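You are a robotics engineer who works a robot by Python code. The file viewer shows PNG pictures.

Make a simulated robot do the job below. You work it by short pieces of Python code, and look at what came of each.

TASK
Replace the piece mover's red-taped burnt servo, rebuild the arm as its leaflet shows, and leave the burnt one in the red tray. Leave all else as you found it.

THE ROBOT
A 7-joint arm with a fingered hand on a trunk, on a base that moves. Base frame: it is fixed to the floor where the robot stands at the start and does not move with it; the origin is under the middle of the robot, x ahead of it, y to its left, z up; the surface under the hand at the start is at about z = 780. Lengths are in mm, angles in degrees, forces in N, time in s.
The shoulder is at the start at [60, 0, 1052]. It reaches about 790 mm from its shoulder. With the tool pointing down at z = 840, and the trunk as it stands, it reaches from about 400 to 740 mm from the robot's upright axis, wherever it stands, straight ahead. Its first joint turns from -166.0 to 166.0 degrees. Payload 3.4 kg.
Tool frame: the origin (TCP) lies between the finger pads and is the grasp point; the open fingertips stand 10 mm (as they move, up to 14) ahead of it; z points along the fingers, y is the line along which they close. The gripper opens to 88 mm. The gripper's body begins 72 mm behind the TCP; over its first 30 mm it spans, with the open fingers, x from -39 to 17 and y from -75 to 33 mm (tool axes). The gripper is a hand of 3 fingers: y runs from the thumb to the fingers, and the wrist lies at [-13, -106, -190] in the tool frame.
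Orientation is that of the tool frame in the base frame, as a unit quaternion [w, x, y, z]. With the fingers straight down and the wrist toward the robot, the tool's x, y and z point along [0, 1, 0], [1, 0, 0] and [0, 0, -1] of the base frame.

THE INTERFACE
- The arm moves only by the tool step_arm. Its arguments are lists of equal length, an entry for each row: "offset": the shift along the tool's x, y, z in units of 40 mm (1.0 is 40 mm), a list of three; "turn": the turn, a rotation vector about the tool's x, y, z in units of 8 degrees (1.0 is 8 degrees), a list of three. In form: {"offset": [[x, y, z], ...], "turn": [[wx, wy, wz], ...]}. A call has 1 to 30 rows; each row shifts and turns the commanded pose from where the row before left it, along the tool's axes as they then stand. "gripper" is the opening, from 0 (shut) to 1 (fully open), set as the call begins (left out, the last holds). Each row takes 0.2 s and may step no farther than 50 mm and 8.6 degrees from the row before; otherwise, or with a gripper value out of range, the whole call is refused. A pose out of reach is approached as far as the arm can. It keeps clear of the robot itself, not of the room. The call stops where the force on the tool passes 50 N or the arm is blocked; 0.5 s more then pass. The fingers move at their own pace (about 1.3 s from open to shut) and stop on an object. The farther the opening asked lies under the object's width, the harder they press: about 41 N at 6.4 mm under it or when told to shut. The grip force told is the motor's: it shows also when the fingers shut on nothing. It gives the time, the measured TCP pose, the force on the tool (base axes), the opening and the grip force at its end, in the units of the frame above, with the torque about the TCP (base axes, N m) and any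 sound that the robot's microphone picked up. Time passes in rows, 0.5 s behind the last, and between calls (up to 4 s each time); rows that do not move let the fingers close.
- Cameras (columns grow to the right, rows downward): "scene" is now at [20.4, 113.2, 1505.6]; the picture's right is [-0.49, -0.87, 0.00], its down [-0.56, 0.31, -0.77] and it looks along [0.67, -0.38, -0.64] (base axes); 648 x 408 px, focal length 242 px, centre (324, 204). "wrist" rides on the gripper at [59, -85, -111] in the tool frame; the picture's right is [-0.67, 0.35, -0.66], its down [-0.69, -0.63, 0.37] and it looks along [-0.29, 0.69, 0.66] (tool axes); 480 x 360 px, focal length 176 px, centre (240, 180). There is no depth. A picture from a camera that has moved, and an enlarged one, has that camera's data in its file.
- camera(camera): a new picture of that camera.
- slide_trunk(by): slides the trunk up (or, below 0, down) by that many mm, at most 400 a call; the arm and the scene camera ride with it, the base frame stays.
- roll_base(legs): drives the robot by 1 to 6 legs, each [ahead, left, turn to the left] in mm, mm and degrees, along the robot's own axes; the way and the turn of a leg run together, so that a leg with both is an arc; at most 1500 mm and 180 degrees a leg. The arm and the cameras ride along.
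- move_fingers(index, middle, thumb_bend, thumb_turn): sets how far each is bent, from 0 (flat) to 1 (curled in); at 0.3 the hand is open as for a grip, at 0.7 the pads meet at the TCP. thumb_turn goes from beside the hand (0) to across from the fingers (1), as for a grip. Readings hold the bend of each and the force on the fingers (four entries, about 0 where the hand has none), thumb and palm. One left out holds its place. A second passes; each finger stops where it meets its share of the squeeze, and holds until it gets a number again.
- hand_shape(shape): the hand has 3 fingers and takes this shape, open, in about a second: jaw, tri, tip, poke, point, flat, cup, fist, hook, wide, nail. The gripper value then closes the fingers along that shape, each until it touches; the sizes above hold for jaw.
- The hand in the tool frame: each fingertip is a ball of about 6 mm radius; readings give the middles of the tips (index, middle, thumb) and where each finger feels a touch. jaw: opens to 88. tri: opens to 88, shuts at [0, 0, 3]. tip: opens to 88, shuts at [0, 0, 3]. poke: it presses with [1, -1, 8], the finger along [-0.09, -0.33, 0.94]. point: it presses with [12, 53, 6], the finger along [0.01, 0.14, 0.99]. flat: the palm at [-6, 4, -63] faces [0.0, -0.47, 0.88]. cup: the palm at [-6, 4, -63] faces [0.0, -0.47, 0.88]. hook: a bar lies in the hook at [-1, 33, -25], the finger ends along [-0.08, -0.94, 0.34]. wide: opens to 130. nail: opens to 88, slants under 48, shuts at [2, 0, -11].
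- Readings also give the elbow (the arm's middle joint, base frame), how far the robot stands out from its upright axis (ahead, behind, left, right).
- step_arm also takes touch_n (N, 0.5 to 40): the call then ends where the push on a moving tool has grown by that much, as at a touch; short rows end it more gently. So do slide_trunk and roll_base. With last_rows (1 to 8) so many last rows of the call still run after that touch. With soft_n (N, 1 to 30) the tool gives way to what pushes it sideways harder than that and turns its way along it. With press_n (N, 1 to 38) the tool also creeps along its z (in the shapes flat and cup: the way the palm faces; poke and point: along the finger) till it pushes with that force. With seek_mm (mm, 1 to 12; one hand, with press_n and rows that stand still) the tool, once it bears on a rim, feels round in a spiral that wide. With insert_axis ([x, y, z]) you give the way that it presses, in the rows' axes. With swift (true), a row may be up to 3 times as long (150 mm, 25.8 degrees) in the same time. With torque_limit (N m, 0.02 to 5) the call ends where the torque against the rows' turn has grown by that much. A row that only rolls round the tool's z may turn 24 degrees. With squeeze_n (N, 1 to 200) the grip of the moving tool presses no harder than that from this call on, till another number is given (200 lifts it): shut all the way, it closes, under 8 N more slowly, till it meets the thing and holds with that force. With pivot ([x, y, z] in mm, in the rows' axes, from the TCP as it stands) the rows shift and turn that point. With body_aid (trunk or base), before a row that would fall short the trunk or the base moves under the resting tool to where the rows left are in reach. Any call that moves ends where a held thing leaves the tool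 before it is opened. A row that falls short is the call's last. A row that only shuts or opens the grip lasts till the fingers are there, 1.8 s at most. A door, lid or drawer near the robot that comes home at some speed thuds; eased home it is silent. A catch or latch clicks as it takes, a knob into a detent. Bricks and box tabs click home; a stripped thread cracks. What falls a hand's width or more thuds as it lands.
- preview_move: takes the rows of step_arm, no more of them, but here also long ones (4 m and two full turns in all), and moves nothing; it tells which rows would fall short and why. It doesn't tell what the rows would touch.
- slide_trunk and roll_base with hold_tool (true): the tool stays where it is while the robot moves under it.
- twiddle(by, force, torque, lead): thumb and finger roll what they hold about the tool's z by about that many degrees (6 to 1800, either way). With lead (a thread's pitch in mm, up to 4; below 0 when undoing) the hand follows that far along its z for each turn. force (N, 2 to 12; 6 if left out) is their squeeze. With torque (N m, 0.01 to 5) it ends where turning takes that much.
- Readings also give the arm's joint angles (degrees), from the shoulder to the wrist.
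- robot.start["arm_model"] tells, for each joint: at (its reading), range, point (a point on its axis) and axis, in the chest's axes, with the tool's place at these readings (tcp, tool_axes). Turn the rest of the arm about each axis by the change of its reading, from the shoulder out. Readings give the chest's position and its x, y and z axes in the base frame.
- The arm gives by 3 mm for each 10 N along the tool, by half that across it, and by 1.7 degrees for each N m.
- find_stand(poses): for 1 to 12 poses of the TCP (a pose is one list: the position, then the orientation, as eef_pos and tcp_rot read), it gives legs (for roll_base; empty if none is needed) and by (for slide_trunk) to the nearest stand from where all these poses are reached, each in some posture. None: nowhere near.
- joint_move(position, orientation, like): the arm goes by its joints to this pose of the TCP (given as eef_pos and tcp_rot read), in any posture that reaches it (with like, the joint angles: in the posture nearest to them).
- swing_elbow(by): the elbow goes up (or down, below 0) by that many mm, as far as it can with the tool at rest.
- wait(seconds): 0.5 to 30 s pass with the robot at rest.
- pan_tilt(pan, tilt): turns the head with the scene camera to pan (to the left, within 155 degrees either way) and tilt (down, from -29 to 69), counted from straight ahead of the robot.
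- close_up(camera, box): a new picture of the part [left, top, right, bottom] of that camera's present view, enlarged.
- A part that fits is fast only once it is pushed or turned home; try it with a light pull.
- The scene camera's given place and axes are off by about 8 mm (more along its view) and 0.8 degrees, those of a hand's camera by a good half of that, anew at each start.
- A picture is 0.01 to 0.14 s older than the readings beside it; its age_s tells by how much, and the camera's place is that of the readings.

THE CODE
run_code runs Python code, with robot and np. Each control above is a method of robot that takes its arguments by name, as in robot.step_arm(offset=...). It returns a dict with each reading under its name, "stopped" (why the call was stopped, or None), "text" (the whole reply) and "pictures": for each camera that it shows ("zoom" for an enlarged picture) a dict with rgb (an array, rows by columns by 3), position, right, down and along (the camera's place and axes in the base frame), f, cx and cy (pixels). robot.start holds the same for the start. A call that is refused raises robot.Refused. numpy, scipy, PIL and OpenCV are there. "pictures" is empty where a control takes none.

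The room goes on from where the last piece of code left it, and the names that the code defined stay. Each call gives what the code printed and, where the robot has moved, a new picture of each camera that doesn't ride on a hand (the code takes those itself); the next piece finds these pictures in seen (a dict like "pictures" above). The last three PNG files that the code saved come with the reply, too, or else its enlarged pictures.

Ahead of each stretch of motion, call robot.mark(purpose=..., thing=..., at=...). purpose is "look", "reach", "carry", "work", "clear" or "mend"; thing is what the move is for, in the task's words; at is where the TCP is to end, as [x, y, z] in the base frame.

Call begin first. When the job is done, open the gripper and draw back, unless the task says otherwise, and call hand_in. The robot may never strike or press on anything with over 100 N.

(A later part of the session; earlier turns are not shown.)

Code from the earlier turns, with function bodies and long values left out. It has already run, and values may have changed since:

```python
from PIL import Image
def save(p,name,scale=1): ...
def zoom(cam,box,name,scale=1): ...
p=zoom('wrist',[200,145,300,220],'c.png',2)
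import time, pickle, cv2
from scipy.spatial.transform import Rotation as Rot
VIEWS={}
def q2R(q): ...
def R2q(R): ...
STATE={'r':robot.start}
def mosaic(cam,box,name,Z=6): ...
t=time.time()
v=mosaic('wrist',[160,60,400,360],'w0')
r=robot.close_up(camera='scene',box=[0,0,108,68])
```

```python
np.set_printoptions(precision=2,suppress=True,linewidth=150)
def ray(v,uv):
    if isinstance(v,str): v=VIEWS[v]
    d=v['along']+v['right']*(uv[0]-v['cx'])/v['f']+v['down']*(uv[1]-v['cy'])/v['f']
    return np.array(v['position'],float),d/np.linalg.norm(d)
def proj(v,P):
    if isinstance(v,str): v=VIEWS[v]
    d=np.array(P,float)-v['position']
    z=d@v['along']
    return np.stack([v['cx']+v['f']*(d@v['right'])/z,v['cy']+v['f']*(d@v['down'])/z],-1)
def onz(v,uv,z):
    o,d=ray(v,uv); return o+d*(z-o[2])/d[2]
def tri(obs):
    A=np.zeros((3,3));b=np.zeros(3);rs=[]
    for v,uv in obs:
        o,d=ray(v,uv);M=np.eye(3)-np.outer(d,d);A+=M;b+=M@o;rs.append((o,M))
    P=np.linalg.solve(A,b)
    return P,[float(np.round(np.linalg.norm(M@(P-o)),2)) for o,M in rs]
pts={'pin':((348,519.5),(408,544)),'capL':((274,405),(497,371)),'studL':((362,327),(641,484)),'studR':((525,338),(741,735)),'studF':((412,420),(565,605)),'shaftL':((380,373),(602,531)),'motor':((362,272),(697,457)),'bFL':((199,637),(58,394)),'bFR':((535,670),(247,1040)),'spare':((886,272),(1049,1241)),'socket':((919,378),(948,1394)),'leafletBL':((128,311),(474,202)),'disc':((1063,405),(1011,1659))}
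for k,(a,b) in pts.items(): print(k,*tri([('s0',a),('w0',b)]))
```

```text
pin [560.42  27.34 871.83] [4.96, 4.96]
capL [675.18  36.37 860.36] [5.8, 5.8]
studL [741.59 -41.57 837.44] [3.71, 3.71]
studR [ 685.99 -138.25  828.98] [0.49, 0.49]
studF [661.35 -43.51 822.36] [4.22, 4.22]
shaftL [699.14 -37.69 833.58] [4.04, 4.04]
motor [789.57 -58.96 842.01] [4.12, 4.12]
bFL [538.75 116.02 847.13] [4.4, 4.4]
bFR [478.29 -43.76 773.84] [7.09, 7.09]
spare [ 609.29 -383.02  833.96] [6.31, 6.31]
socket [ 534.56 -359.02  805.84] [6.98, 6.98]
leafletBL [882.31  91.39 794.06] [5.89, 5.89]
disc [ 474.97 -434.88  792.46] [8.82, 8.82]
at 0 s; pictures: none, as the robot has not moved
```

```python
for k,uv in {'edge0':(0,788),'edge1':(716,726),'bFL':(201,643),'bFR':(535,675),'bBR':(611,335),'bBL':(341,316),'H1':(79,429),'H2':(197,421),'H3':(229,341),'H4':(103,348),'standL':(672,401),'standR':(959,428),'standRB':(950,384),'tray1':(735,283),'tray2':(889,273),'leafL':(130,314),'leafR':(697,268),'servo1':(840,322),'servo2':(888,340),'servo3':(901,328),'gapR1':(994,447),'gapR2':(875,82),'gapL':(0,385)}.items():
    print(k,onz('s0',uv,780))
for k,uv in {'edge0':(0,912),'edge1':(445,1795),'bFL':(54,402),'bFR':(240,1043),'H1':(306,168),'H2':(389,328),'standR':(896,1490),'leafL':(474,210),'servo1':(904,1171),'servo2':(916,1265)}.items():
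    print('w',k,onz('w0',uv,780))
print(robot.start['text'])
```

```text
edge0 [554.97 232.42 780.  ]
edge1 [ 399.2  -120.15  780.  ]
bFL [592.62 114.46 780.  ]
bFR [477.84 -46.28 780.  ]
bBR [ 706.16 -211.98  780.  ]
bBL [820.52 -49.19 780.  ]
H1 [800.02 141.04 780.  ]
H2 [768.48  70.02 780.  ]
H3 [834.64  29.45 780.  ]
H4 [871.51 109.74 780.  ]
standL [ 627.61 -218.68  780.  ]
standR [ 511.36 -374.82  780.  ]
standRB [ 547.33 -394.71  780.  ]
tray1 [ 710.71 -318.64  780.  ]
tray2 [ 663.49 -425.91  780.  ]
leafL [898.13  84.64 780.  ]
leafR [ 739.49 -302.28  780.  ]
servo1 [ 636.79 -363.35  780.  ]
servo2 [ 604.31 -382.8   780.  ]
servo3 [ 609.92 -398.29  780.  ]
gapR1 [ 486.41 -384.6   780.  ]
gapR2 [ 880.63 -565.61  780.  ]
gapL [869.04 180.12 780.  ]
w edge0 [454.6   39.45 780.  ]
w edge1 [ 352.87 -181.98  780.  ]
w bFL [591.75 131.86 780.  ]
w bFR [467.61 -34.25 780.  ]
w H1 [800.04 154.48 780.  ]
w H2 [765.03  80.21 780.  ]
w standR [ 494.65 -362.23  780.  ]
w leafL [901.51  95.34 780.  ]
w servo1 [ 622.   -351.88  780.  ]
w servo2 [ 585.18 -366.2   780.  ]
clock: 0.0
eef_pos: [426.2, 8.9, 941.8]
tcp_rot: [0.0, 0.707, 0.707, 0.0]
contact_force: [0.0, -0.2, 0.0]
torque: [0.0, 0.03, 0.01]
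gripper_width: 87.7
finger_force: 0.1
shape: jaw
bend: [0.3, 0.3, 0.3, 0.97]
finger forces: [0.0, 0.0, 0.1, 0.0, 0.1, 0.0]
fingertips: [[4.6, 48.7, 2.5], [-9.1, 50.4, 3.0], [0.0, -49.7, 0.9]]
joint angles: [13.0, -6.1, 11.9, 137.8, 8.8, 11.2, -8.8]
elbow: [67.4, 4.7, 1313.3]
trunk travel left (down, up): [-525.0, 65.0]
robot x, y, heading: [-1.2, -1.1, 0.0]
stands out: [490.0, 245.0, 240.0, 237.0]
chest position: [-0.8, 1.1, 1051.6]
chest axes: [[1.0, 0.0, 0.0005], [0.0, 1.0, -0.0005], [-0.0005, 0.0005, 1.0]]
head pan, tilt: [-29.3, 39.8]
at 0 s; pictures: none, as the robot has not moved
```

```python
from scipy.optimize import least_squares
CAL={'scene':np.zeros(6),'wrist':np.zeros(6)}
def camRP(v,cal=None,dv=None):
    if isinstance(v,str): v=VIEWS[v]
    R=np.stack([v['right'],v['down'],v['along']],1).astype(float)
    U,_,Vt=np.linalg.svd(R);R=U@Vt
    c=(CAL if cal is None else cal)[v['cam']]
    p=np.array(v['position'],float)+R@c[:3]; R=R@Rot.from_rotvec(np.radians(c[3:6])).as_matrix()
    if dv is None: dv=v.get('dv')
    if dv is not None:
        p=p+dv[:3]; R=Rot.from_rotvec(np.radians(dv[3:])).as_matrix()@R
    return R,p
def proj(v,P,cal=None,dv=None):
    if isinstance(v,str): v=VIEWS[v]
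    R,p=camRP(v,cal,dv); d=(np.array(P,float)-p)@R
    return np.stack([v['cx']+v['f']*d[...,0]/d[...,2],v['cy']+v['f']*d[...,1]/d[...,2]],-1)
def ray(v,uv):
    if isinstance(v,str): v=VIEWS[v]
    R,p=camRP(v); d=R@np.array([(uv[0]-v['cx'])/v['f'],(uv[1]-v['cy'])/v['f'],1]); return p,d/np.linalg.norm(d)
pts.update({'bFLb':((201,643),(54,402)),'bFRb':((535,675),(240,1043)),'H1':((79,429),(306,168)),'H2':((197,421),(389,328)),'standR':((959,428),(896,1490)),'servo1':((840,322),(904,1171)),'servo2':((888,340),(916,1265))})
ontable=['bFLb','bFRb','H1','H2','standR','servo1','servo2']
names=list(pts)
def f(x):
    cal={'scene':x[:6],'wrist':x[6:12]};P=x[12:].reshape(-1,3);res=[]
    for i,k in enumerate(names):
        res+=list((proj('s0',P[i],cal)-pts[k][0])/1.5)+list((proj('w0',P[i],cal)-pts[k][1])/2)
        if k in ontable: res.append((P[i][2]-780)/1.5)
    res+=list(x[:3]/6)+list(x[3:6]/0.6)+list(x[6:9]/3)+list(x[9:12]/0.35)
    return np.array(res)
x0=np.r_[np.zeros(12),np.ravel([tri([('s0',pts[k][0]),('w0',pts[k][1])])[0] for k in names])]
s=least_squares(f,x0,loss='soft_l1');print(s.cost,s.x[:12])
CAL={'scene':s.x[:6].copy(),'wrist':s.x[6:12].copy()}
for i,k in enumerate(names): P=s.x[12+3*i:15+3*i];print(k,P,proj('s0',P)-pts[k][0],proj('w0',P)-pts[k][1])
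```

```text
12.857811802017665 [ 0.37  0.16 -6.76 -0.75 -0.26  1.08 -1.61  0.84  5.41  0.06  0.11 -0.11]
pin [540.11  35.17 887.1 ] [ 1.01 -0.19] [-0.41 -0.58]
capL [668.93  41.57 860.66] [-0.67  0.27] [0.51 0.48]
studL [719.73 -32.02 847.75] [ 0.36 -0.02] [-0.17 -0.35]
studR [ 657.69 -120.11  845.77] [-0.21 -0.1 ] [-0.01  0.25]
studF [629.8  -29.21 844.81] [-1.99 -0.18] [0.32 1.44]
shaftL [674.22 -26.79 847.82] [-0.33 -0.  ] [0.13 0.32]
motor [768.87 -49.6  850.06] [-0.96  0.03] [0.42 0.92]
bFL [581.15 127.36 794.08] [-0.01  0.56] [ 0.46 -0.17]
bFR [465.62 -31.27 790.74] [-0.01  0.07] [ 0.06 -0.01]
spare [ 596.06 -364.57  837.14] [0.51 0.75] [ 0.47 -0.81]
socket [ 524.57 -341.94  808.83] [0.18 0.37] [ 0.27 -0.31]
leafletBL [888.64  96.05 786.43] [-0.36  0.26] [0.5  0.28]
disc [ 468.04 -419.82  791.78] [0.24 0.78] [ 0.57 -0.5 ]
bFLb [588.99 128.77 780.59] [-2.68 -0.99] [-0.43  2.53]
bFRb [468.5  -33.44 780.51] [ 2.76 -0.33] [-0.97 -0.94]
H1 [796.43 152.3  779.69] [0.41 0.14] [ 0.12 -0.62]
H2 [762.27  79.77 779.67] [ 2.88 -0.36] [-0.92 -1.9 ]
standR [ 495.46 -356.17  780.55] [ 0.19 -0.72] [-1.03  0.21]
servo1 [ 620.42 -346.02  780.38] [-0.27 -1.3 ] [-1.33  0.9 ]
servo2 [ 587.04 -364.28  779.17] [-0.31  0.84] [ 1.63 -0.22]
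at 0 s; pictures: none, as the robot has not moved
```

```python
def Rdown(psi):
    c,s=np.cos(np.radians(psi)),np.sin(np.radians(psi))
    y=np.array([c,s,0]);z=np.array([0,0,-1.]);x=np.cross(y,z)
    return np.stack([x,y,z],1)
TH=-23.9
nn=np.array([np.cos(np.radians(TH)),np.sin(np.radians(TH))]);tt=np.array([-nn[1],nn[0]])
def T2B(d,l): return d*nn+l*tt
L=[(479,251,870,40),(537,280,848,-63),(520,202,855,40),(610,279,842,28),(589,174,842,-52),(671,262,842,0),(626,193,815,-102),(720,-96,805,-37),(805,-45,815,-15),(618,-100,830,0),(711,415,800,20),(470,0,790,-40)]
poses=[list(map(float,np.r_[T2B(d,l),z,R2q(Rdown(th+TH))])) for d,l,z,th in L]
r=robot.find_stand(poses=poses);print(r['text'])
r=robot.find_stand(poses=poses[:6]+poses[7:]);print(r['text'])
```

```text
legs: [[225.0, 0.0, 0.0]]
by: -300.0
legs: [[225.0, 0.0, 0.0]]
by: -300.0
at 0 s; pictures: scene
```

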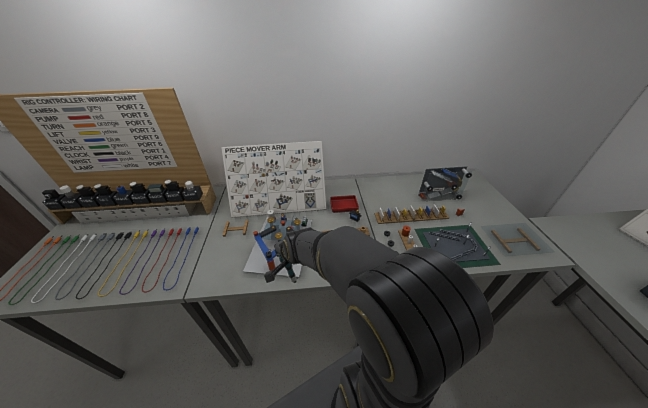

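```python
AM=robot.start['arm_model']
AT=np.array(AM['at']);PT=np.array(AM['point']);AX=np.array(AM['axis']);RG=np.array(AM['range'])
T0=np.array(AM['tcp']);R0=np.array(AM['tool_axes']).T
def fk(q,all=False):
    R=np.eye(3);t=np.zeros(3);ps=[]
    for i in range(7):
        ps.append(R@PT[i]+t)
        Ri=Rot.from_rotvec(AX[i]/np.linalg.norm(AX[i])*np.radians(q[i]-AT[i])).as_matrix()
        t=R@(PT[i]-Ri@PT[i])+t;R=R@Ri
    if all: return R@T0+t,R@R0,np.array(ps)
    return R@T0+t,R@R0
def ik(P,R,q0=AT,marg=3):
    def f(q):
        p,r=fk(q);return np.r_[p-P,Rot.from_matrix(r@R.T).as_rotvec()*300,(q-q0)*0.01]
    s=least_squares(f,np.clip(q0,RG[:,0]+marg+.1,RG[:,1]-marg-.1),bounds=(RG[:,0]+marg,RG[:,1]-marg),max_nfev=60)
    return s.x,np.linalg.norm(s.fun[:6])
for C,dz in [((100,120),0),((120,120),0),((120,130),-80),((140,140),-120)]:
    print('C',C,dz)
    for d,l,z,th in L:
        q,e=ik(np.array([d-C[0],l-C[1],z-1051.6-dz]),Rdown(th))
        print('  ',(d,l,z,th),np.round(q),round(e,1))
```

```text
C (100, 120) 0
   (479, 251, 870, 40) [   3.    6.   16.  143.   98.   15. -122.] 0.0
   (537, 280, 848, -63) [-22.  35.  19. 105. 126. -64. -43.] 0.1
   (520, 202, 855, 40) [ 59.  30.  63. 135. -11.   3. -36.] 0.0
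   (610, 279, 842, 28) [  1.  32.  19. 113.   1.   1. -17.] 0.0
   (589, 174, 842, -52) [ -0.  33.  23. 112. 109. -50. -55.] 0.1
   (671, 262, 842, 0) [-37.  41. -23.  99.   8.   8.  16.] 0.0
   (626, 193, 815, -102) [ -7.  60.  23.  69. 131. -84. -36.] 0.0
   (720, -96, 805, -37) [  6.  58. -20.  74.   8.  15.  18.] 0.0
   (805, -45, 815, -15) [15. 73. -1. 39.  2. 30. -2.] 0.0
   (618, -100, 830, 0) [ 61.  45.  34. 100.   2.  11. -43.] 0.0
   (711, 415, 800, 20) [-33.  62.  -8.  64.  -1.  18.  12.] 0.0
   (470, 0, 790, -40) [ 28.  25.  13. 144.  39. -29. -20.] 6.0
C (120, 120) 0
   (479, 251, 870, 40) [  43.    8.   57.  144.   92.   10. -118.] 11.8
   (537, 280, 848, -63) [-27.  32.  15. 109. 129. -62. -42.] 0.1
   (520, 202, 855, 40) [ 64.  28.  67. 139. -13.   1. -34.] 0.0
   (610, 279, 842, 28) [  2.  29.  19. 118.   1.  -1. -16.] 0.0
   (589, 174, 842, -52) [  1.  30.  25. 117. 108. -50. -51.] 0.0
   (671, 262, 842, 0) [-40.  38. -26. 104.  11.   6.  14.] 0.0
   (626, 193, 815, -102) [ -7.  56.  23.  77. 132. -82. -33.] 0.0
   (720, -96, 805, -37) [  6.  54. -21.  81.  11.  12.  14.] 0.0
   (805, -45, 815, -15) [15. 66. -1. 53.  4. 24. -4.] 0.0
   (618, -100, 830, 0) [ 66.  43.  37. 104.   0.  10. -44.] 0.0
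   (711, 415, 800, 20) [-36.  58. -10.  71.   1.  14.  12.] 0.0
   (470, 0, 790, -40) [ 64.  35.  45. 144.  48. -40. -43.] 22.2
C (120, 130) -80
   (479, 251, 870, 40) [-13. -14.  -2. 144.  45.  23. -67.] 0.3
   (537, 280, 848, -63) [ 79. -62.  94. 110.  28.  61.  72.] 0.1
   (520, 202, 855, 40) [  8.  -4.   7. 137.  57.  29. -88.] 0.0
   (610, 279, 842, 28) [  9.  16.  26. 117.   8.  12. -22.] 0.0
   (589, 174, 842, -52) [-20.  15.  -1. 117. -51.  48. 107.] 0.0
   (671, 262, 842, 0) [-32.  25. -17. 104. -13.  17.  30.] 0.0
   (626, 193, 815, -102) [  1.  48.  33.  78. 129. -91. -36.] 0.0
   (720, -96, 805, -37) [  8.  44. -18.  81.   3.  21.  17.] 0.0
   (805, -45, 815, -15) [17. 58. -0. 52.  3. 33. -4.] 0.0
   (618, -100, 830, 0) [ 60.  30.  29. 102.  22.  22. -56.] 0.0
   (711, 415, 800, 20) [-32.  47.  -5.  75.  -5.  22.  14.] 0.0
   (470, 0, 790, -40) [ 95.  14.  77. 144. -94.  25. 104.] 28.1
C (140, 140) -120
   (479, 251, 870, 40) [-13. -25.  -3. 144.  32.  32. -54.] 1.6
   (537, 280, 848, -63) [ 72. -58.  87. 113.  24.  64.  71.] 0.0
   (520, 202, 855, 40) [ -3. -14.  -6. 138.  43.  35. -75.] 0.0
   (610, 279, 842, 28) [ 10.   6.  24. 120.  19.  19. -30.] 0.0
   (589, 174, 842, -52) [ 86. -50.  87. 120.  27.  43.  44.] 0.0
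   (671, 262, 842, 0) [-19.  15.  -3. 108. -25.  23.  37.] 0.0
   (626, 193, 815, -102) [  2.  38.  30.  85. 134. -91. -39.] 0.0
   (720, -96, 805, -37) [ 11.  37. -16.  85.   0.  24.  15.] 0.0
   (805, -45, 815, -15) [19. 50.  1. 59.  3. 34. -6.] 0.0
   (618, -100, 830, 0) [ 54.  21.  18. 103.  33.  31. -64.] 0.0
   (711, 415, 800, 20) [-31.  38.  -3.  82.  -9.  24.  16.] 0.0
   (470, 0, 790, -40) [104. -34.  74. 144.  66.  24. -41.] 35.1
at 0 s; pictures: none, as the robot has not moved
```

```python
def st(r,keys=('clock','stopped','eef_pos','tcp_rot','contact_force','torque','gripper_width','finger_force')):
    STATE['r']=r
    print({k:r.get(k) for k in keys})
    ex=[l for l in r['text'].split('\n') if l.split(':')[0] not in robot.start]
    if ex: print('  >>',ex)
    return r
robot.mark(purpose='reach',thing='piece mover',at=[533,-96,942])
r=st(robot.roll_base(legs=[[123.5,97.3,-24]]));print(r['text'])
v=mosaic('scene',[60,150,384,354],'s1');Image.fromarray(v['rgb']).save('a.png')
r=robot.camera(camera='wrist'); save(r['pictures']['wrist'],'c.png',2)
```

```text
{'clock': 1.7, 'stopped': None, 'eef_pos': [534.1, -97.1, 942.6], 'tcp_rot': [0.0, 0.839, 0.545, 0.0], 'contact_force': [0.3, -0.5, 0.1], 'torque': [0.02, 0.0, -0.03], 'gripper_width': 87.8, 'finger_force': 0.2}
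clock: 1.7
eef_pos: [534.1, -97.1, 942.6]
tcp_rot: [0.0, 0.839, 0.545, 0.0]
contact_force: [0.3, -0.5, 0.1]
torque: [0.02, 0.0, -0.03]
gripper_width: 87.8
finger_force: 0.2
shape: jaw
bend: [0.3, 0.3, 0.3, 0.97]
finger forces: [0.1, 0.1, 0.0, 0.1, 0.1, 0.0]
fingertips: [[4.6, 48.7, 2.5], [-9.1, 50.4, 3.0], [0.0, -49.7, 0.9]]
joint angles: [13.1, -6.0, 12.0, 137.8, 8.6, 11.2, -8.7]
elbow: [205.2, 45.6, 1312.7]
trunk travel left (down, up): [-525.0, 65.0]
robot x, y, heading: [138.4, 69.0, -23.9]
stands out: [490.0, 270.0, 277.0, 274.0]
chest position: [139.0, 69.4, 1052.2]
chest axes: [[0.9136, -0.4067, 0.001], [0.4067, 0.9136, -0.0003], [-0.0008, 0.0006, 1.0]]
head pan, tilt: [-29.3, 39.8]
at 2 s; pictures: scene, a.png, c.png
```

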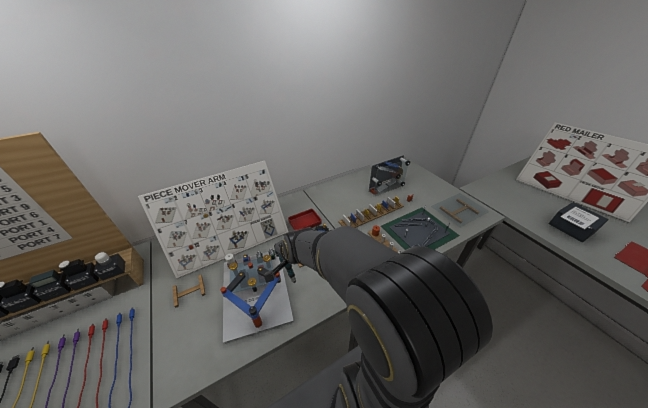

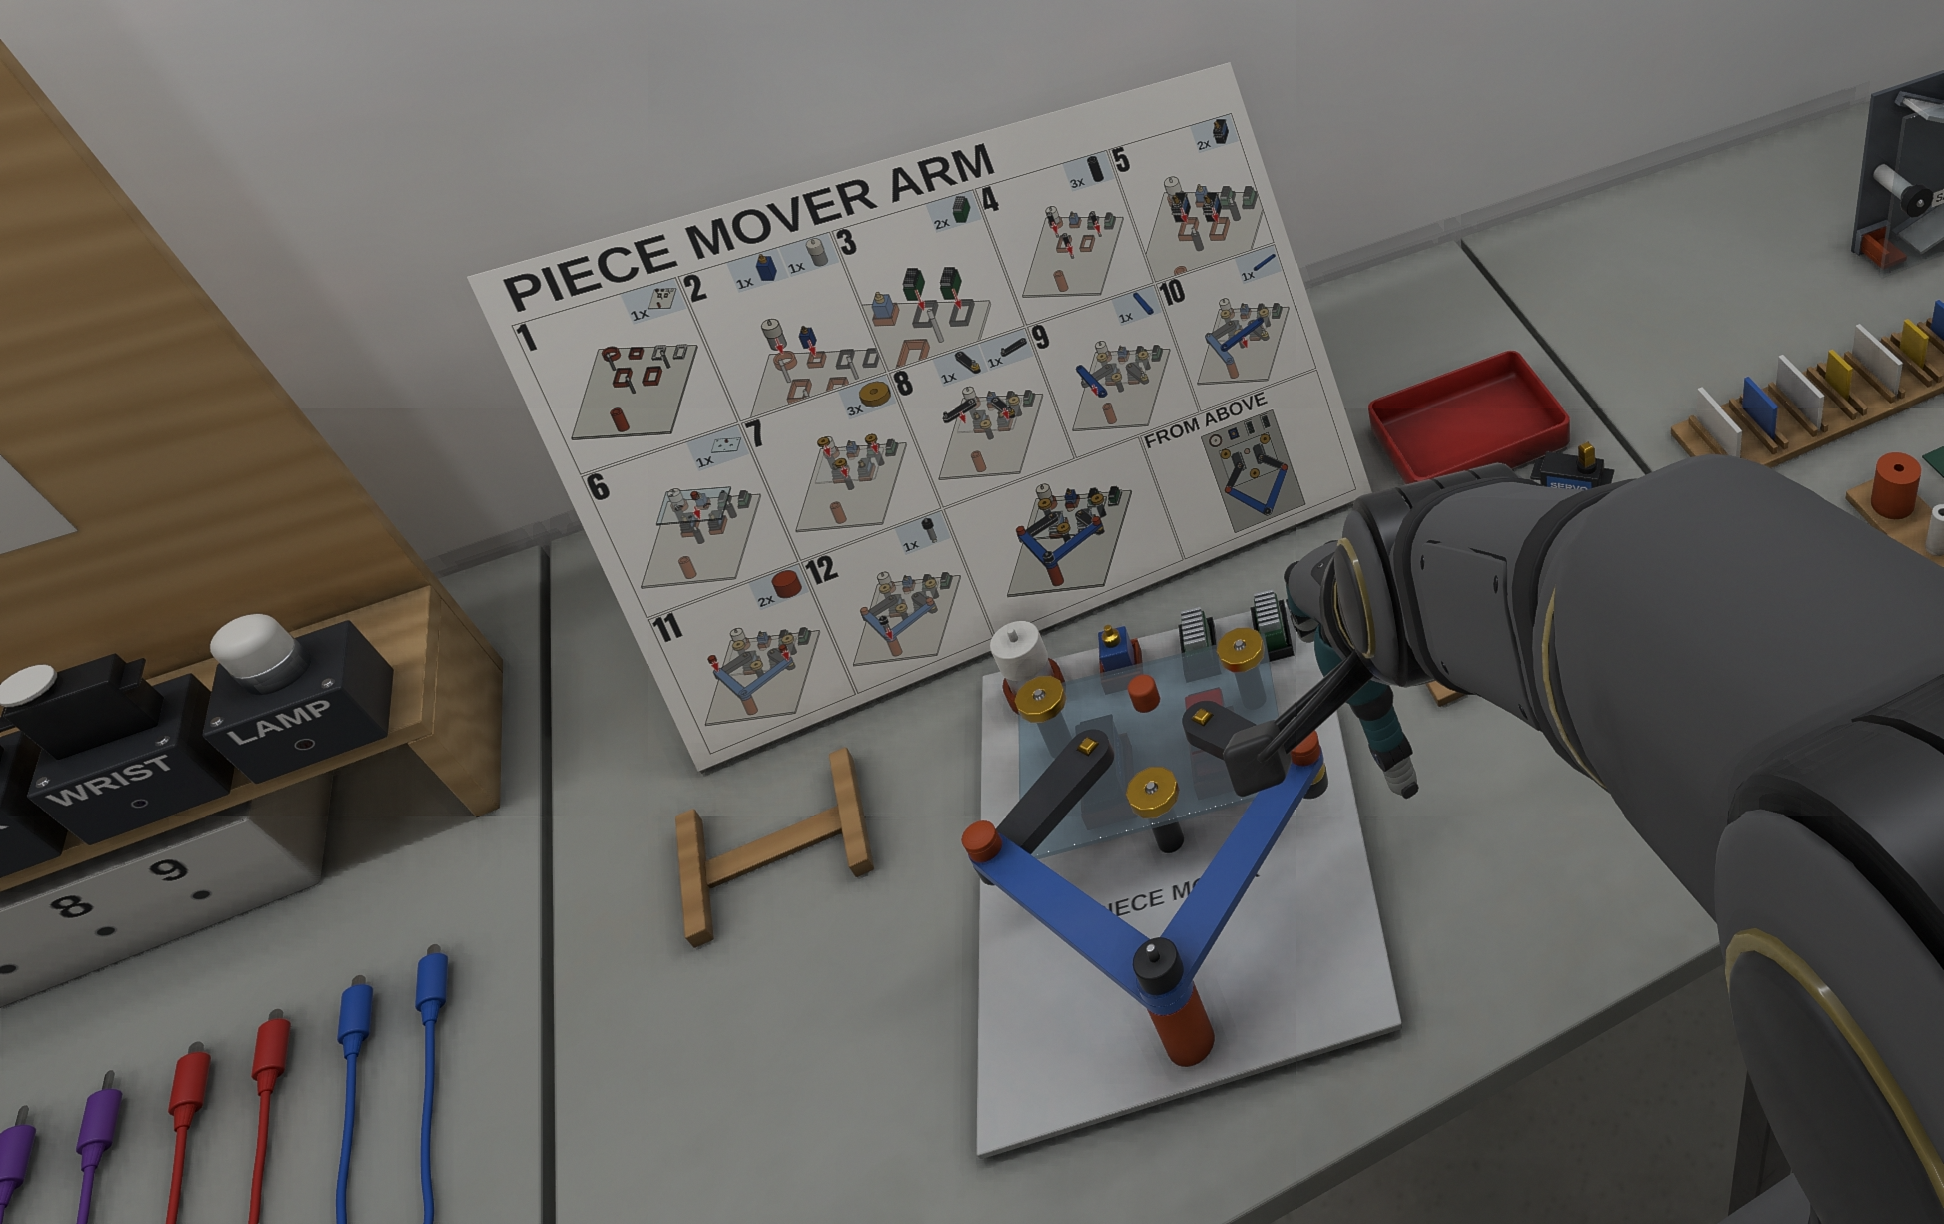

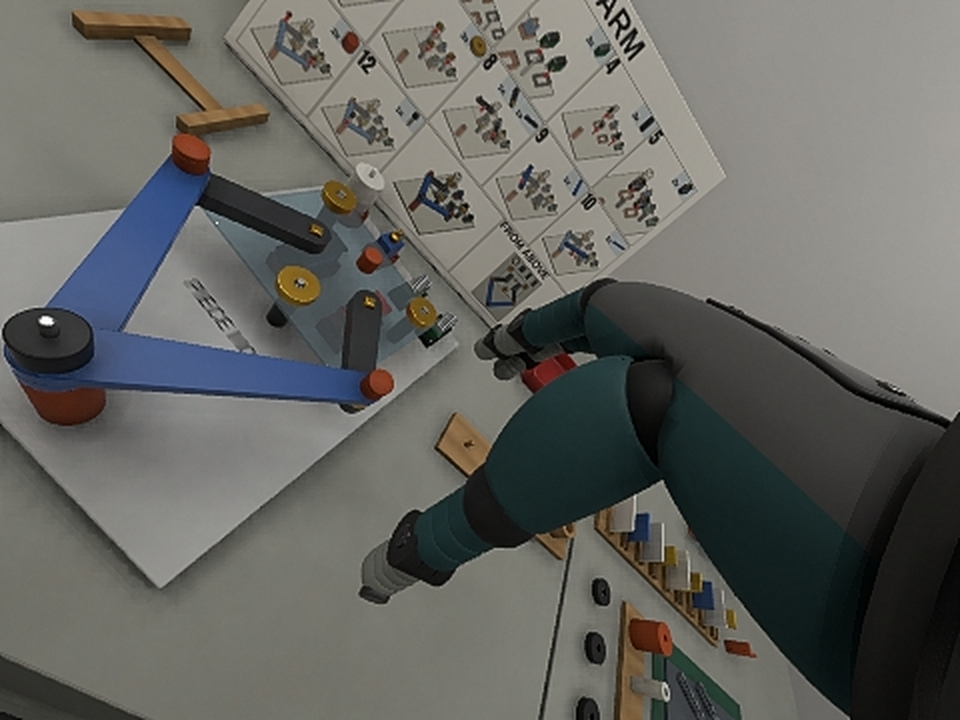

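```python
v=mosaic('wrist',[0,0,320,300],'w1');print(v['rgb'].shape);Image.fromarray(v['rgb'][:1500,:1500]).save('a.png')
def crop(v,box,name,scale=1,marks=None,grid=None,gain=1):
    if isinstance(v,str): v=VIEWS[v]
    l,t,r,b=[int(x) for x in box]
    im=np.array(Image.fromarray(v['rgb']).crop((l,t,r,b)).resize((int((r-l)*scale),int((b-t)*scale)),Image.BICUBIC))
    if gain!=1: im=(255*(im/255.)**(1/gain)).astype(np.uint8)
    im=np.ascontiguousarray(im)
    if marks is not None:
        for m in marks:
            col=(0,255,0)
            if isinstance(m,tuple) and len(m)==2 and isinstance(m[1],tuple): m,col=m
            for p in np.reshape(m,(-1,2)):
                if not np.all(np.isfinite(p)) or np.abs(p).max()>1e4: continue
                cv2.circle(im,(int(((p[0]-l)*scale-.5)*16),int(((p[1]-t)*scale-.5)*16)),14,col,-1,cv2.LINE_AA,4)
    if grid:
        for x in range((l//grid+1)*grid,r,grid):
            cv2.line(im,(int((x-l)*scale),0),(int((x-l)*scale),8),(255,255,0),1);cv2.putText(im,str(x),(int((x-l)*scale)+2,20),0,0.4,(255,255,0),1)
        for y in range((t//grid+1)*grid,b,grid):
            cv2.line(im,(0,int((y-t)*scale)),(8,int((y-t)*scale)),(255,255,0),1);cv2.putText(im,str(y),(10,int((y-t)*scale)+4),0,0.4,(255,255,0),1)
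    if name: Image.fromarray(im).save(name)
    return im
crop('s1',[940,580,1420,1170],'b.png',2.5)
```

```text
(1800, 1920, 3)
at 2 s; pictures: a.png, b.png
```

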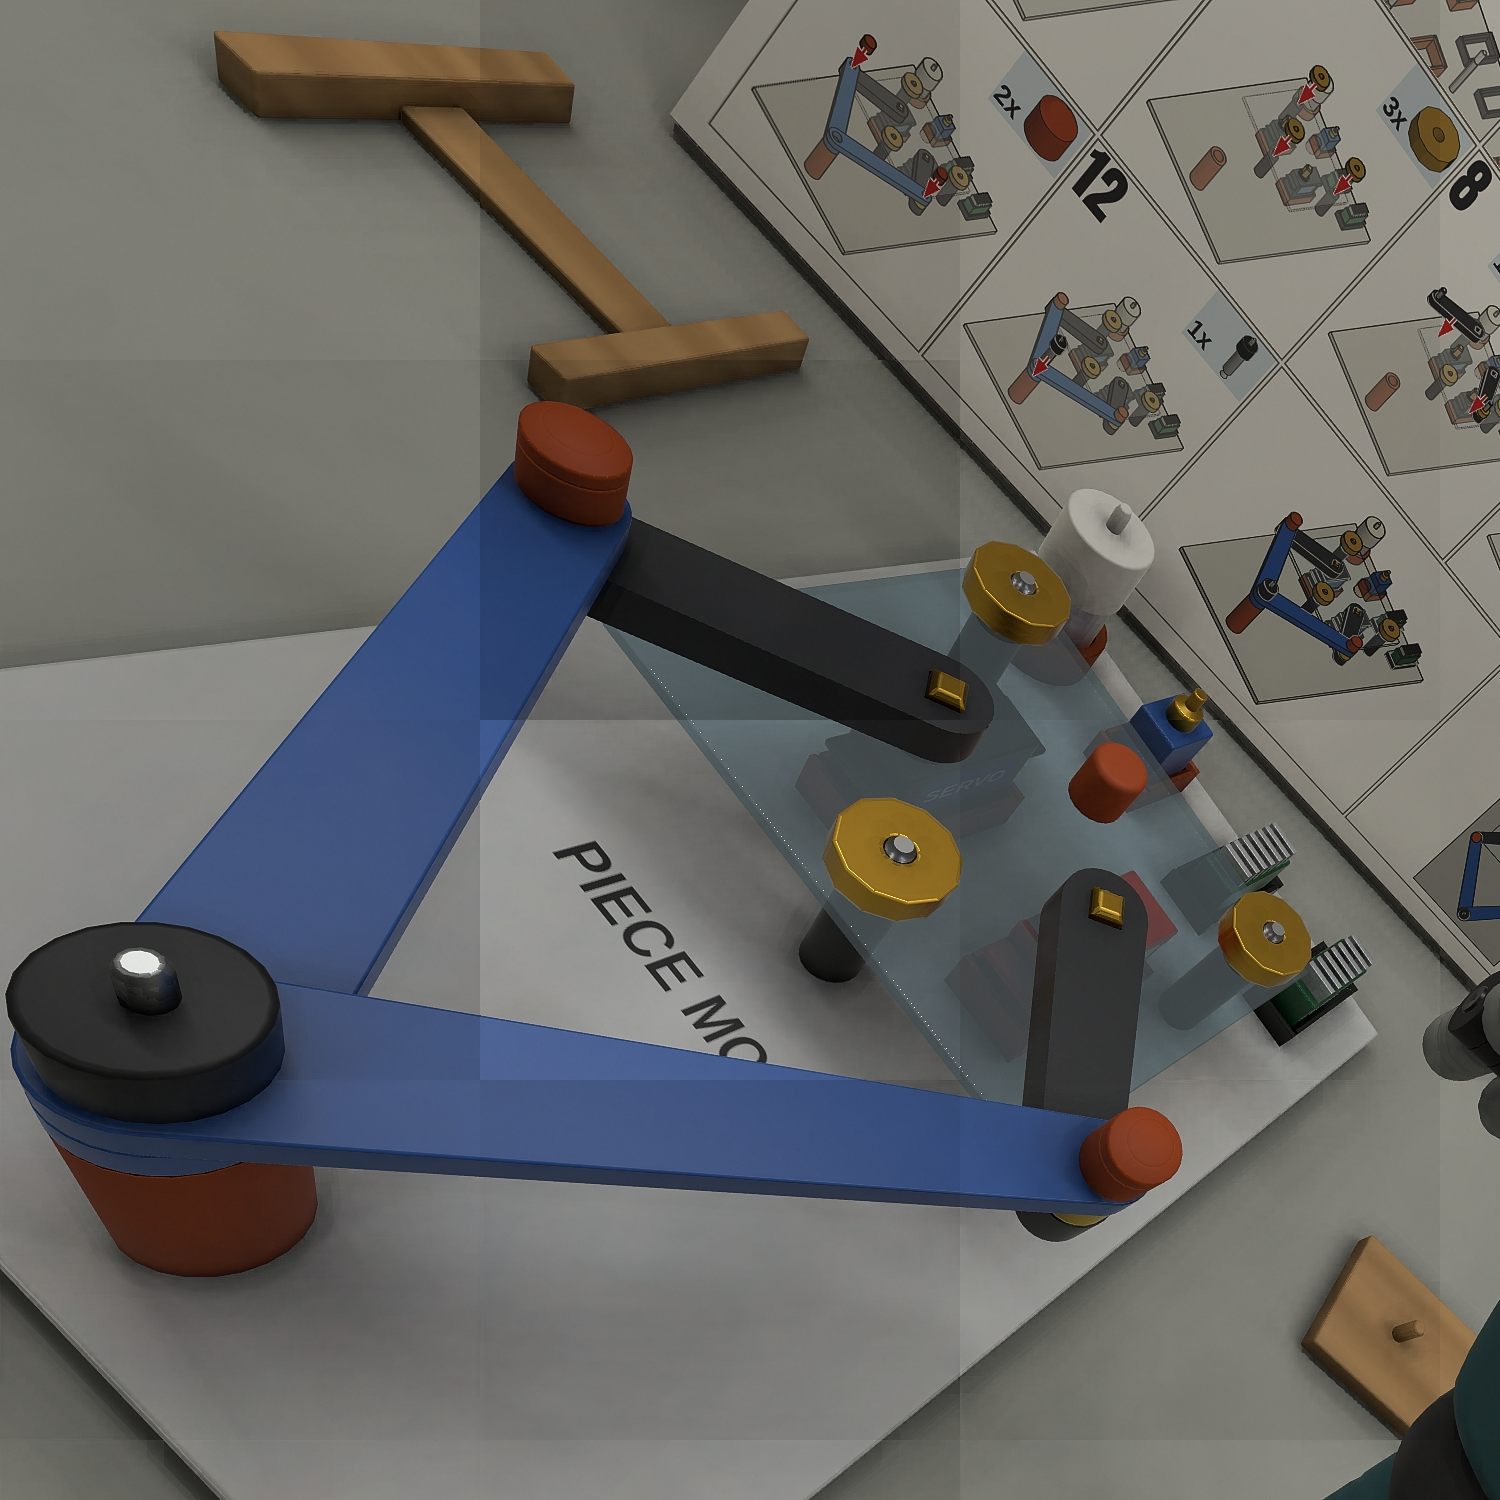

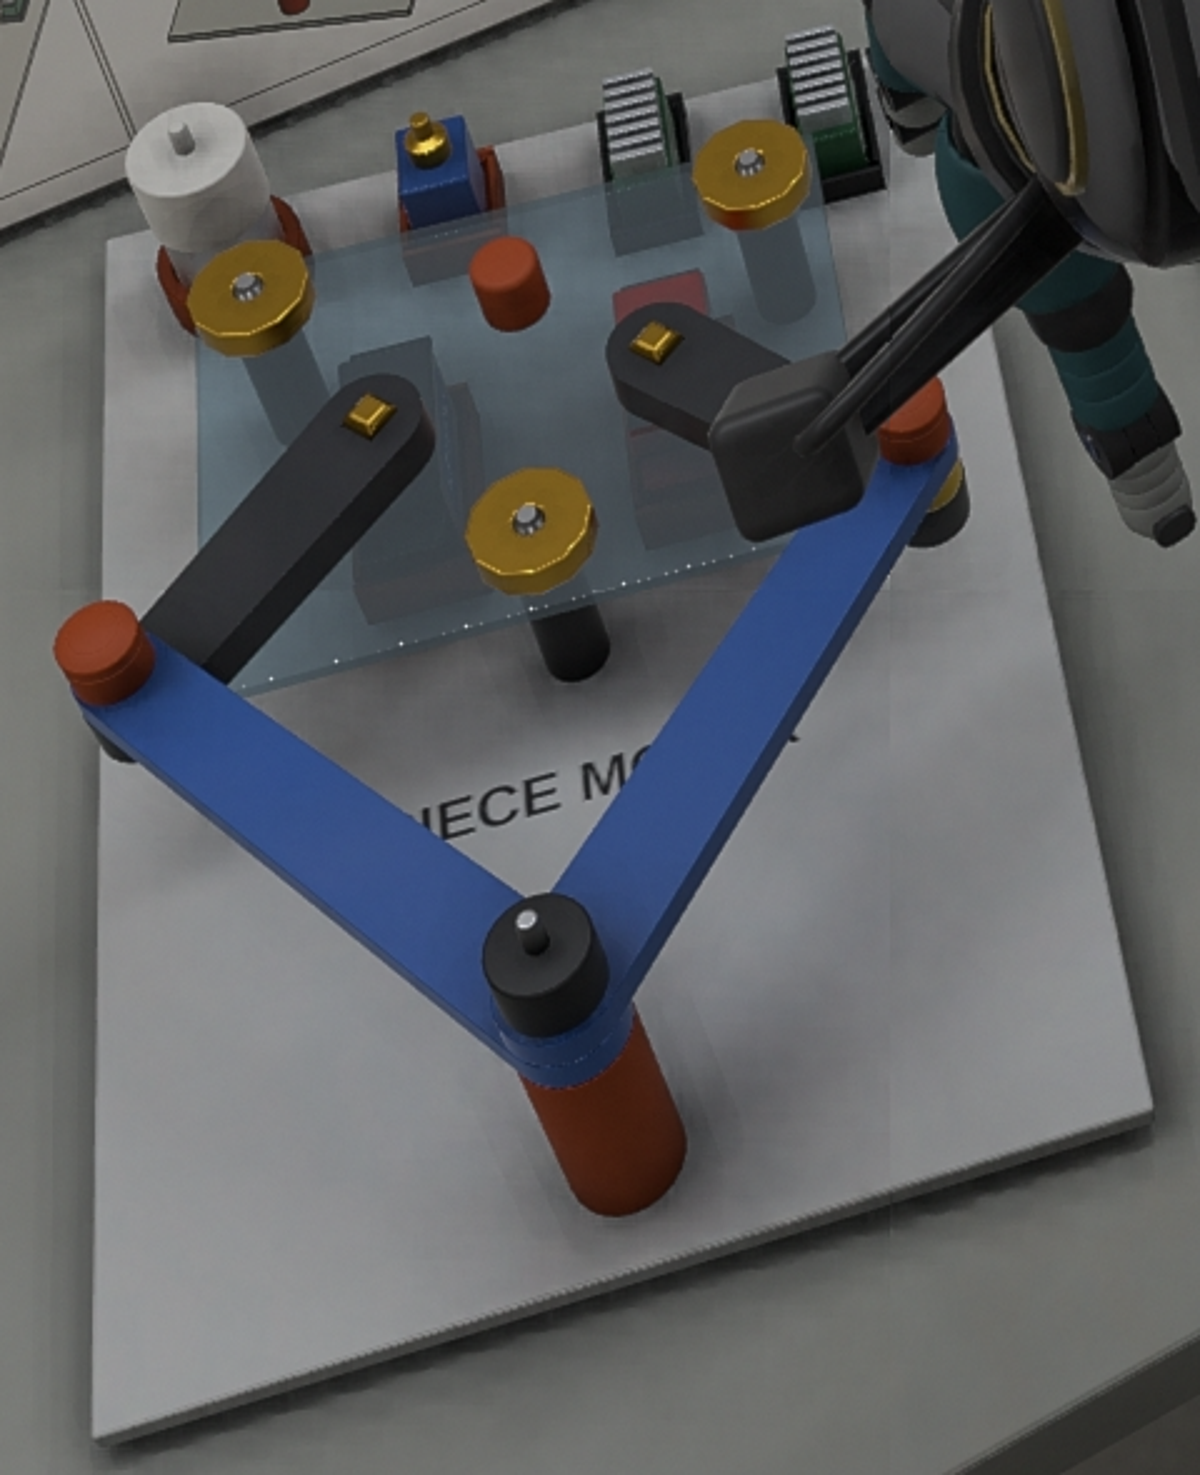

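```python
from scipy.sparse import lil_matrix
OBS={}  # (view,name)->(uv,sigma)
def add(v,d,s=1.2):
    for k,uv in d.items(): OBS[(v,k)]=(np.array(uv,float),s)
add('w1',dict(pin=(139.5,963),capL=(575,441),capR=(1141,1146),studL=(1025,579),studF=(903,845),studR=(1276,930),shaftL=(949,689),shaftR=(1108,905),motor=(1125,508),blue=(1200,693),knob=(1115,768),bBR=(1378,1033),leafBL=(671,116)),1.5)
add('s1',dict(pin=(1150.4,948),capL=(978.8,835.2),studL=(1038.4,693.2),studF=(1150.4,785.6),studR=(1239.2,642.8),shaftL=(1087.2,744.4),shaftR=(1201.6,715.2),motor=(1010.8,630.4),blue=(1108,627.6),knob=(1142,686),bFL=(976.8,1154.8),bFR=(1401.2,1023.2),bBL=(982.4,676),leafBL=(701,769),leafTL=(467,277),leafTR=(1230,62),spare=(1586,446)),0.8)
add('s0',dict(pin=(348,519.5),studL=(362,324.9),studR=(524.7,337.2),studF=(411.9,418.3),shaftL=(380.5,373.2),shaftR=(472.5,380.7),motor=(361.4,273.7),blue=(435.2,296.4),knob=(437.5,345),capL=(273.2,405.3),bBL=(340.6,311.3),bBR=(611.9,330.4),bFL=(198.5,638),bFR=(535,671),spare=(886,272),socket=(919,378),leafBL=(128,311)),0.8)
add('w0',dict(pin=(408,544),capL=(497,371),studL=(641,484),studR=(741,735),studF=(565,605),shaftL=(602,531),motor=(697,457),bFL=(58,394),bFR=(247,1040),spare=(1049,1241),socket=(948,1394),leafBL=(474,202)),1.5)
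for k in [k for k in OBS if k[1] in('leafTL','leafTR')]: del OBS[k]
PTS={}
OLD=['s0','w0']
def BA(verbose=True,sv=(0.3,0.06)):
    vs=sorted({k[0] for k in OBS}); ns=[n for n in sorted({k[1] for k in OBS}) if sum(1 for k in OBS if k[1]==n)>=2]
    for n in ns:
        if n not in PTS: PTS[n]=tri([(k[0],o[0]) for k,o in OBS.items() if k[1]==n])[0]
    ni={n:i for i,n in enumerate(ns)}
    per={v:[(ni[k[1]],o[0],o[1]) for k,o in OBS.items() if k[0]==v and k[1] in ni] for v in vs}
    per={v:(np.array([a[0] for a in l]),np.array([a[1] for a in l]),np.array([a[2] for a in l])) for v,l in per.items()}
    o0=15+6*len(vs)
    def dvof(x,j,v):
        dv=x[15+6*j:21+6*j].copy()
        if v in OLD:
            p=VIEWS[v]['position'];a=np.radians(x[14]);dv[0]+=x[12]-a*p[1];dv[1]+=x[13]+a*p[0];dv[5]+=x[14]
        return dv
    def f(x):
        cal={'scene':x[:6],'wrist':x[6:12]};P=x[o0:].reshape(-1,3);res=[]
        for j,v in enumerate(vs):
            i,uv,s=per[v];res.append(((proj(v,P[i],cal,dvof(x,j,v))-uv)/s[:,None]).ravel())
        pr=np.r_[x[:3]/6,x[3:6]/0.6,x[6:9]/3,x[9:12]/0.35,x[12:14]/1.5,x[14]/0.2,(x[15:o0].reshape(-1,6)/np.repeat(sv,3)).ravel()]
        return np.concatenate(res+[pr])
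    x0=np.r_[CAL['scene'],CAL['wrist'],np.zeros(o0-12),np.ravel([PTS[n] for n in ns])]
    x=x0
    rowpt=np.concatenate([np.repeat(per[v][0],2) for v in vs]);m=len(rowpt)
    import scipy.sparse as sp, scipy.sparse.linalg as spl
    for it in range(12):
        r=f(x);J=np.zeros((len(r),len(x)))
        for c in range(o0):
            d=x.copy();d[c]+=1e-4;J[:,c]=(f(d)-r)/1e-4
        for c in range(3):
            d=x.copy();d[o0+c::3]+=1e-4;J[np.arange(m),o0+3*rowpt+c]=((f(d)-r)/1e-4)[:m]
        w=np.ones(len(r));w[:m]=1/np.sqrt(1+(r[:m]/2)**2)
        Js=sp.csr_matrix(J*w[:,None]);Hh=(Js.T@Js).toarray()+1e-9*np.eye(len(x))
        dx=-np.linalg.solve(Hh,Js.T@(r*w));x=x+dx
        if np.abs(dx).max()<2e-3:break
    cov=np.linalg.inv(Hh);sd=np.sqrt(np.diag(cov))
    CAL['scene']=x[:6].copy();CAL['wrist']=x[6:12].copy()
    for j,v in enumerate(vs): VIEWS[v]['dv']=dvof(x,j,v)
    for n in ns: PTS[n]=x[o0+3*ni[n]:o0+3*ni[n]+3].copy()
    print('rms',np.sqrt(np.mean(f(x)[:m]**2)).round(2),'n',m//2,'scene',x[:6],sd[:6],'\n wrist',x[6:12],sd[6:12],'old',x[12:15])
    if verbose:
        for v in vs: print(v,VIEWS[v]['dv'])
        for n in ns:
            if not n.startswith('_'): print(n,PTS[n],sd[o0+3*ni[n]:o0+3*ni[n]+3].round(1),{k[0]:float(np.linalg.norm(proj(k[0],PTS[n])-o[0]).round(1)) for k,o in OBS.items() if k[1]==n})
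BA()
```

```text
rms 0.58 n 56 scene [ 1.7  -3.69 -5.46 -0.61 -0.39  0.55] [3.33 3.2  4.75 0.18 0.26 0.26] 
 wrist [ 2.65  0.56  4.72  0.12  0.32 -0.63] [2.65 2.46 2.6  0.24 0.18 0.25] old [2.55 1.45 0.06]
s0 [ 2.49  1.45  0.01 -0.   -0.02  0.02]
s1 [-0.04  0.03  0.    0.02  0.02  0.03]
w0 [ 2.54  1.86 -0.   -0.01 -0.01  0.08]
w1 [-0.06 -0.09 -0.02 -0.    0.01 -0.02]
bBL [808.33 -36.34 795.15] [6.2 3.3 6. ] {'s1': 0.4, 's0': 0.5}
bBR [ 692.09 -195.73  796.42] [4.6 3.4 5. ] {'w1': 0.9, 's0': 0.6}
bFL [586.41 126.66 795.01] [3.5 3.2 4.5] {'s1': 0.2, 's0': 0.4, 'w0': 0.2}
bFR [469.43 -32.57 796.27] [2.9 2.5 4.7] {'s1': 0.5, 's0': 0.3, 'w0': 1.0}
blue [739.08 -86.99 841.58] [4.8 3.  4.6] {'w1': 0.4, 's1': 0.2, 's0': 0.3}
capL [669.06  42.21 867.93] [3.7 2.9 3.8] {'w1': 1.1, 's1': 0.4, 's0': 0.4, 'w0': 3.1}
knob [683.41 -67.46 852.65] [4.4 2.9 4.6] {'w1': 2.2, 's1': 1.0, 's0': 0.5}
leafBL [886.1   96.44 793.07] [5.7 3.8 4.6] {'w1': 0.6, 's1': 0.7, 's0': 2.0, 'w0': 0.8}
motor [769.76 -47.82 856.49] [4.7 3.  4.1] {'w1': 0.8, 's1': 0.2, 's0': 0.6, 'w0': 0.7}
pin [545.69  34.33 889.42] [2.9 2.6 3.6] {'w1': 0.4, 's1': 0.4, 's0': 0.7, 'w0': 1.2}
shaftL [678.81 -26.96 851.81] [3.9 2.8 4.1] {'w1': 0.6, 's1': 0.4, 's0': 0.5, 'w0': 1.2}
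shaftR [645.64 -75.55 849.32] [4.2 2.8 4.8] {'w1': 0.6, 's1': 0.2, 's0': 0.3}
socket [ 530.44 -341.27  817.11] [3.3 3.6 4.4] {'s0': 0.4, 'w0': 0.7}
spare [ 601.63 -362.55  845.74] [3.7 3.9 4.2] {'s1': 0.4, 's0': 0.7, 'w0': 1.6}
studF [636.03 -31.18 847.74] [3.6 2.7 4.1] {'w1': 0.2, 's1': 0.8, 's0': 0.2, 'w0': 4.2}
studL [727.62 -32.51 850.35] [4.3 2.9 4.1] {'w1': 0.6, 's1': 0.5, 's0': 0.4, 'w0': 0.8}
studR [ 663.51 -120.1   850.68] [3.9 2.8 4.1] {'w1': 0.6, 's1': 0.3, 's0': 0.1, 'w0': 1.1}
at 2 s; pictures: none, as the robot has not moved
```

```python
from scipy.spatial.transform import Slerp
def cur():
    r=STATE['r'];return np.array(r['eef_pos'],float),q2R(r['tcp_rot'])
def yaw(R): return np.degrees(np.arctan2(R[1,1],R[0,1]))
CMD={'P':cur()[0],'R':Rdown(-24.0)}
def plan(wps,v=40,w=7.5,blend=25,acc=14,vend=None,P0=None,R0_=None):
    """wps: list of (P,R or None). rounded polyline, trapezoid speed. returns list of poses"""
    P0=CMD['P'] if P0 is None else P0; R0_=CMD['R'] if R0_ is None else R0_
    Ps=[np.array(P0,float)];Rs=[R0_]
    for P,R in wps: Ps.append(np.array(P,float));Rs.append(Rs[-1] if R is None else R)
    # dense samples w/ pseudo length
    k=v/w
    segs=[]
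    for i in range(len(Ps)-1):
        a=np.degrees(Rot.from_matrix(Rs[i].T@Rs[i+1]).magnitude())
        segs.append(max(np.linalg.norm(Ps[i+1]-Ps[i]),a*k,1e-3))
    S=np.r_[0,np.cumsum(segs)];sl=Slerp(S,Rot.from_matrix(np.array(Rs)));Pa=np.array(Ps)
    def lin(s): return np.array([np.interp(s,S,Pa[:,j]) for j in range(3)])
    bl=np.broadcast_to(blend,(len(Ps)-2,)) if len(Ps)>2 else []
    def pos(s):
        for i in range(1,len(Ps)-1):
            b=min(bl[i-1],segs[i-1]*.5,segs[i]*.5)
            if b>0 and abs(s-S[i])<b:
                t=(s-S[i]+b)/(2*b);return (1-t)**2*lin(S[i]-b)+2*t*(1-t)*Ps[i]+t*t*lin(S[i]+b)
        return lin(s)
    Lt=S[-1];n=1
    while True:
        i=np.arange(n);vv=np.minimum(np.minimum(acc*(i+.6),acc*(n-i-.4)),v)
        if vv.sum()>=Lt:break
        n+=1
    ss=np.minimum(np.cumsum(vv)/vv.sum()*Lt,Lt)
    return [(pos(s),sl(s).as_matrix()) for s in ss]
def rows(poses,P=None,R=None):
    P=CMD['P'] if P is None else P;R=CMD['R'] if R is None else R;off=[];tr=[]
    for p,r in poses:
        off.append(list(map(float,R.T@(p-P)/40)));tr.append(list(map(float,np.degrees(Rot.from_matrix(R.T@r).as_rotvec())/8)));P,R=p,r
    return off,tr
LOG=[]
def run(poses,hold=0,**kw):
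    poses=list(poses)+[poses[-1] if poses else (CMD['P'],CMD['R'])]*hold
    while poses:
        ch,poses=poses[:30],poses[30:]
        off,tr=rows(ch)
        r=robot.step_arm(offset=off,turn=tr,**kw);STATE['r']=r;LOG.append({k:x for k,x in r.items() if k!='pictures'})
        CMD['P'],CMD['R']=ch[-1]
        if r['stopped'] or 'press_n' in kw or 'soft_n' in kw:
            CMD['P'],CMD['R']=cur()
            if r['stopped']:break
    P,R=cur()
    print('t',r['clock'],'stop:',r['stopped'],'| P',P,'yaw %.2f'%yaw(R),'tilt',np.degrees(R[:2,2]),'err',P-CMD['P'],'F',r['contact_force'],'T',r['torque'],'w',r['gripper_width'],'ff',r['finger_force'])
    ex=[l for l in r['text'].split('\n') if l.split(':')[0] not in robot.start]
    if ex: print('  >>',ex)
    return r
def go(wps,hold=0,v=40,w=7.5,blend=25,acc=14,**kw): return run(plan(wps,v,w,blend,acc),hold,**kw)
def prev(wps,**kw):
    off,tr=rows(plan(wps,**kw)[:30]);print(len(off),robot.preview_move(offset=off,turn=tr)['text'])
def hand():
    r=STATE['r'];print({k:r[k] for k in r if k not in('text','pictures','clock','eef_pos','tcp_rot','contact_force','torque','chest axes','head pan, tilt','stands out','stopped')})
prev([([545.7,34.3,930],Rdown(30)),([545.7,34.3,872],None)])
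prev([([545.7,34.3,930],Rdown(10)),([545.7,34.3,872],None)])
```

```text
12 every row is in reach
fingertips at the last pose, as now bent (base frame): [[586.0, 64.0, 870.0], [594.0, 52.0, 869.0], [503.0, 10.0, 871.0]]
9 every row is in reach
fingertips at the last pose, as now bent (base frame): [[593.0, 48.0, 870.0], [597.0, 34.0, 869.0], [497.0, 26.0, 871.0]]
at 2 s; pictures: scene
```

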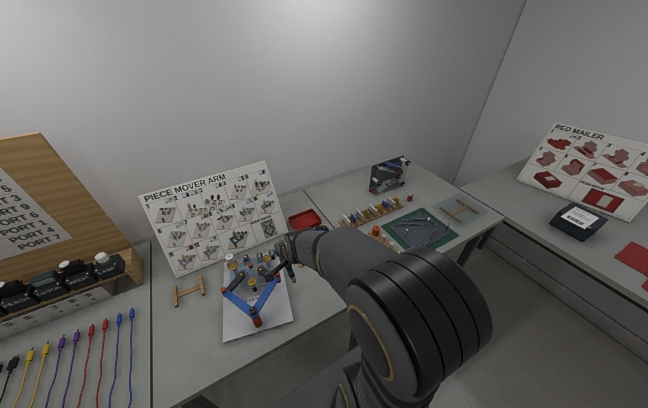

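```python
robot.mark(purpose='reach',thing='centre pin of the piece mover',at=[545.7,34.3,872])
go([([545.7,34.3,918],Rdown(25))],gripper=0.5);hand()
v=mosaic('wrist',[80,0,400,360],'w2');crop(v,[0,0,1920,2160],'a.png',0.7)
v=mosaic('scene',[168,180,384,384],'s2');crop(v,[0,0,1296,1224],'b.png',1)
```

```text
t 4.9 stop: None | P [546.4  33.4 917.2] yaw 24.91 tilt [-0.03 -0.25] err [ 0.7 -0.9 -0.8] F [0.3, -0.4, 0.1] T [0.01, -0.02, -0.02] w 43.3 ff 0.1
  >> ["joints allow a turn about the tool's z of: [20.0, -190.0]"]
{'gripper_width': 43.3, 'finger_force': 0.1, 'shape': 'jaw', 'bend': [0.5, 0.5, 0.5, 1.0], 'finger forces': [0.0, 0.0, 0.1, 0.0, 0.0, 0.0], 'fingertips': [[5.7, 28.2, 4.8], [-8.2, 28.0, 4.3], [-0.2, -28.5, 1.9]], 'joint angles': [-16.2, -0.3, -6.5, 137.5, 62.2, 25.2, -92.9], 'elbow': [227.5, 33.8, 1315.6], "joints allow a turn about the tool's z of": [20.0, -190.0], 'trunk travel left (down, up)': [-525.0, 65.0], 'robot x, y, heading': [138.3, 69.0, -23.9], 'chest position': [139.5, 69.6, 1052.2]}
at 5 s; pictures: scene, a.png, b.png
```

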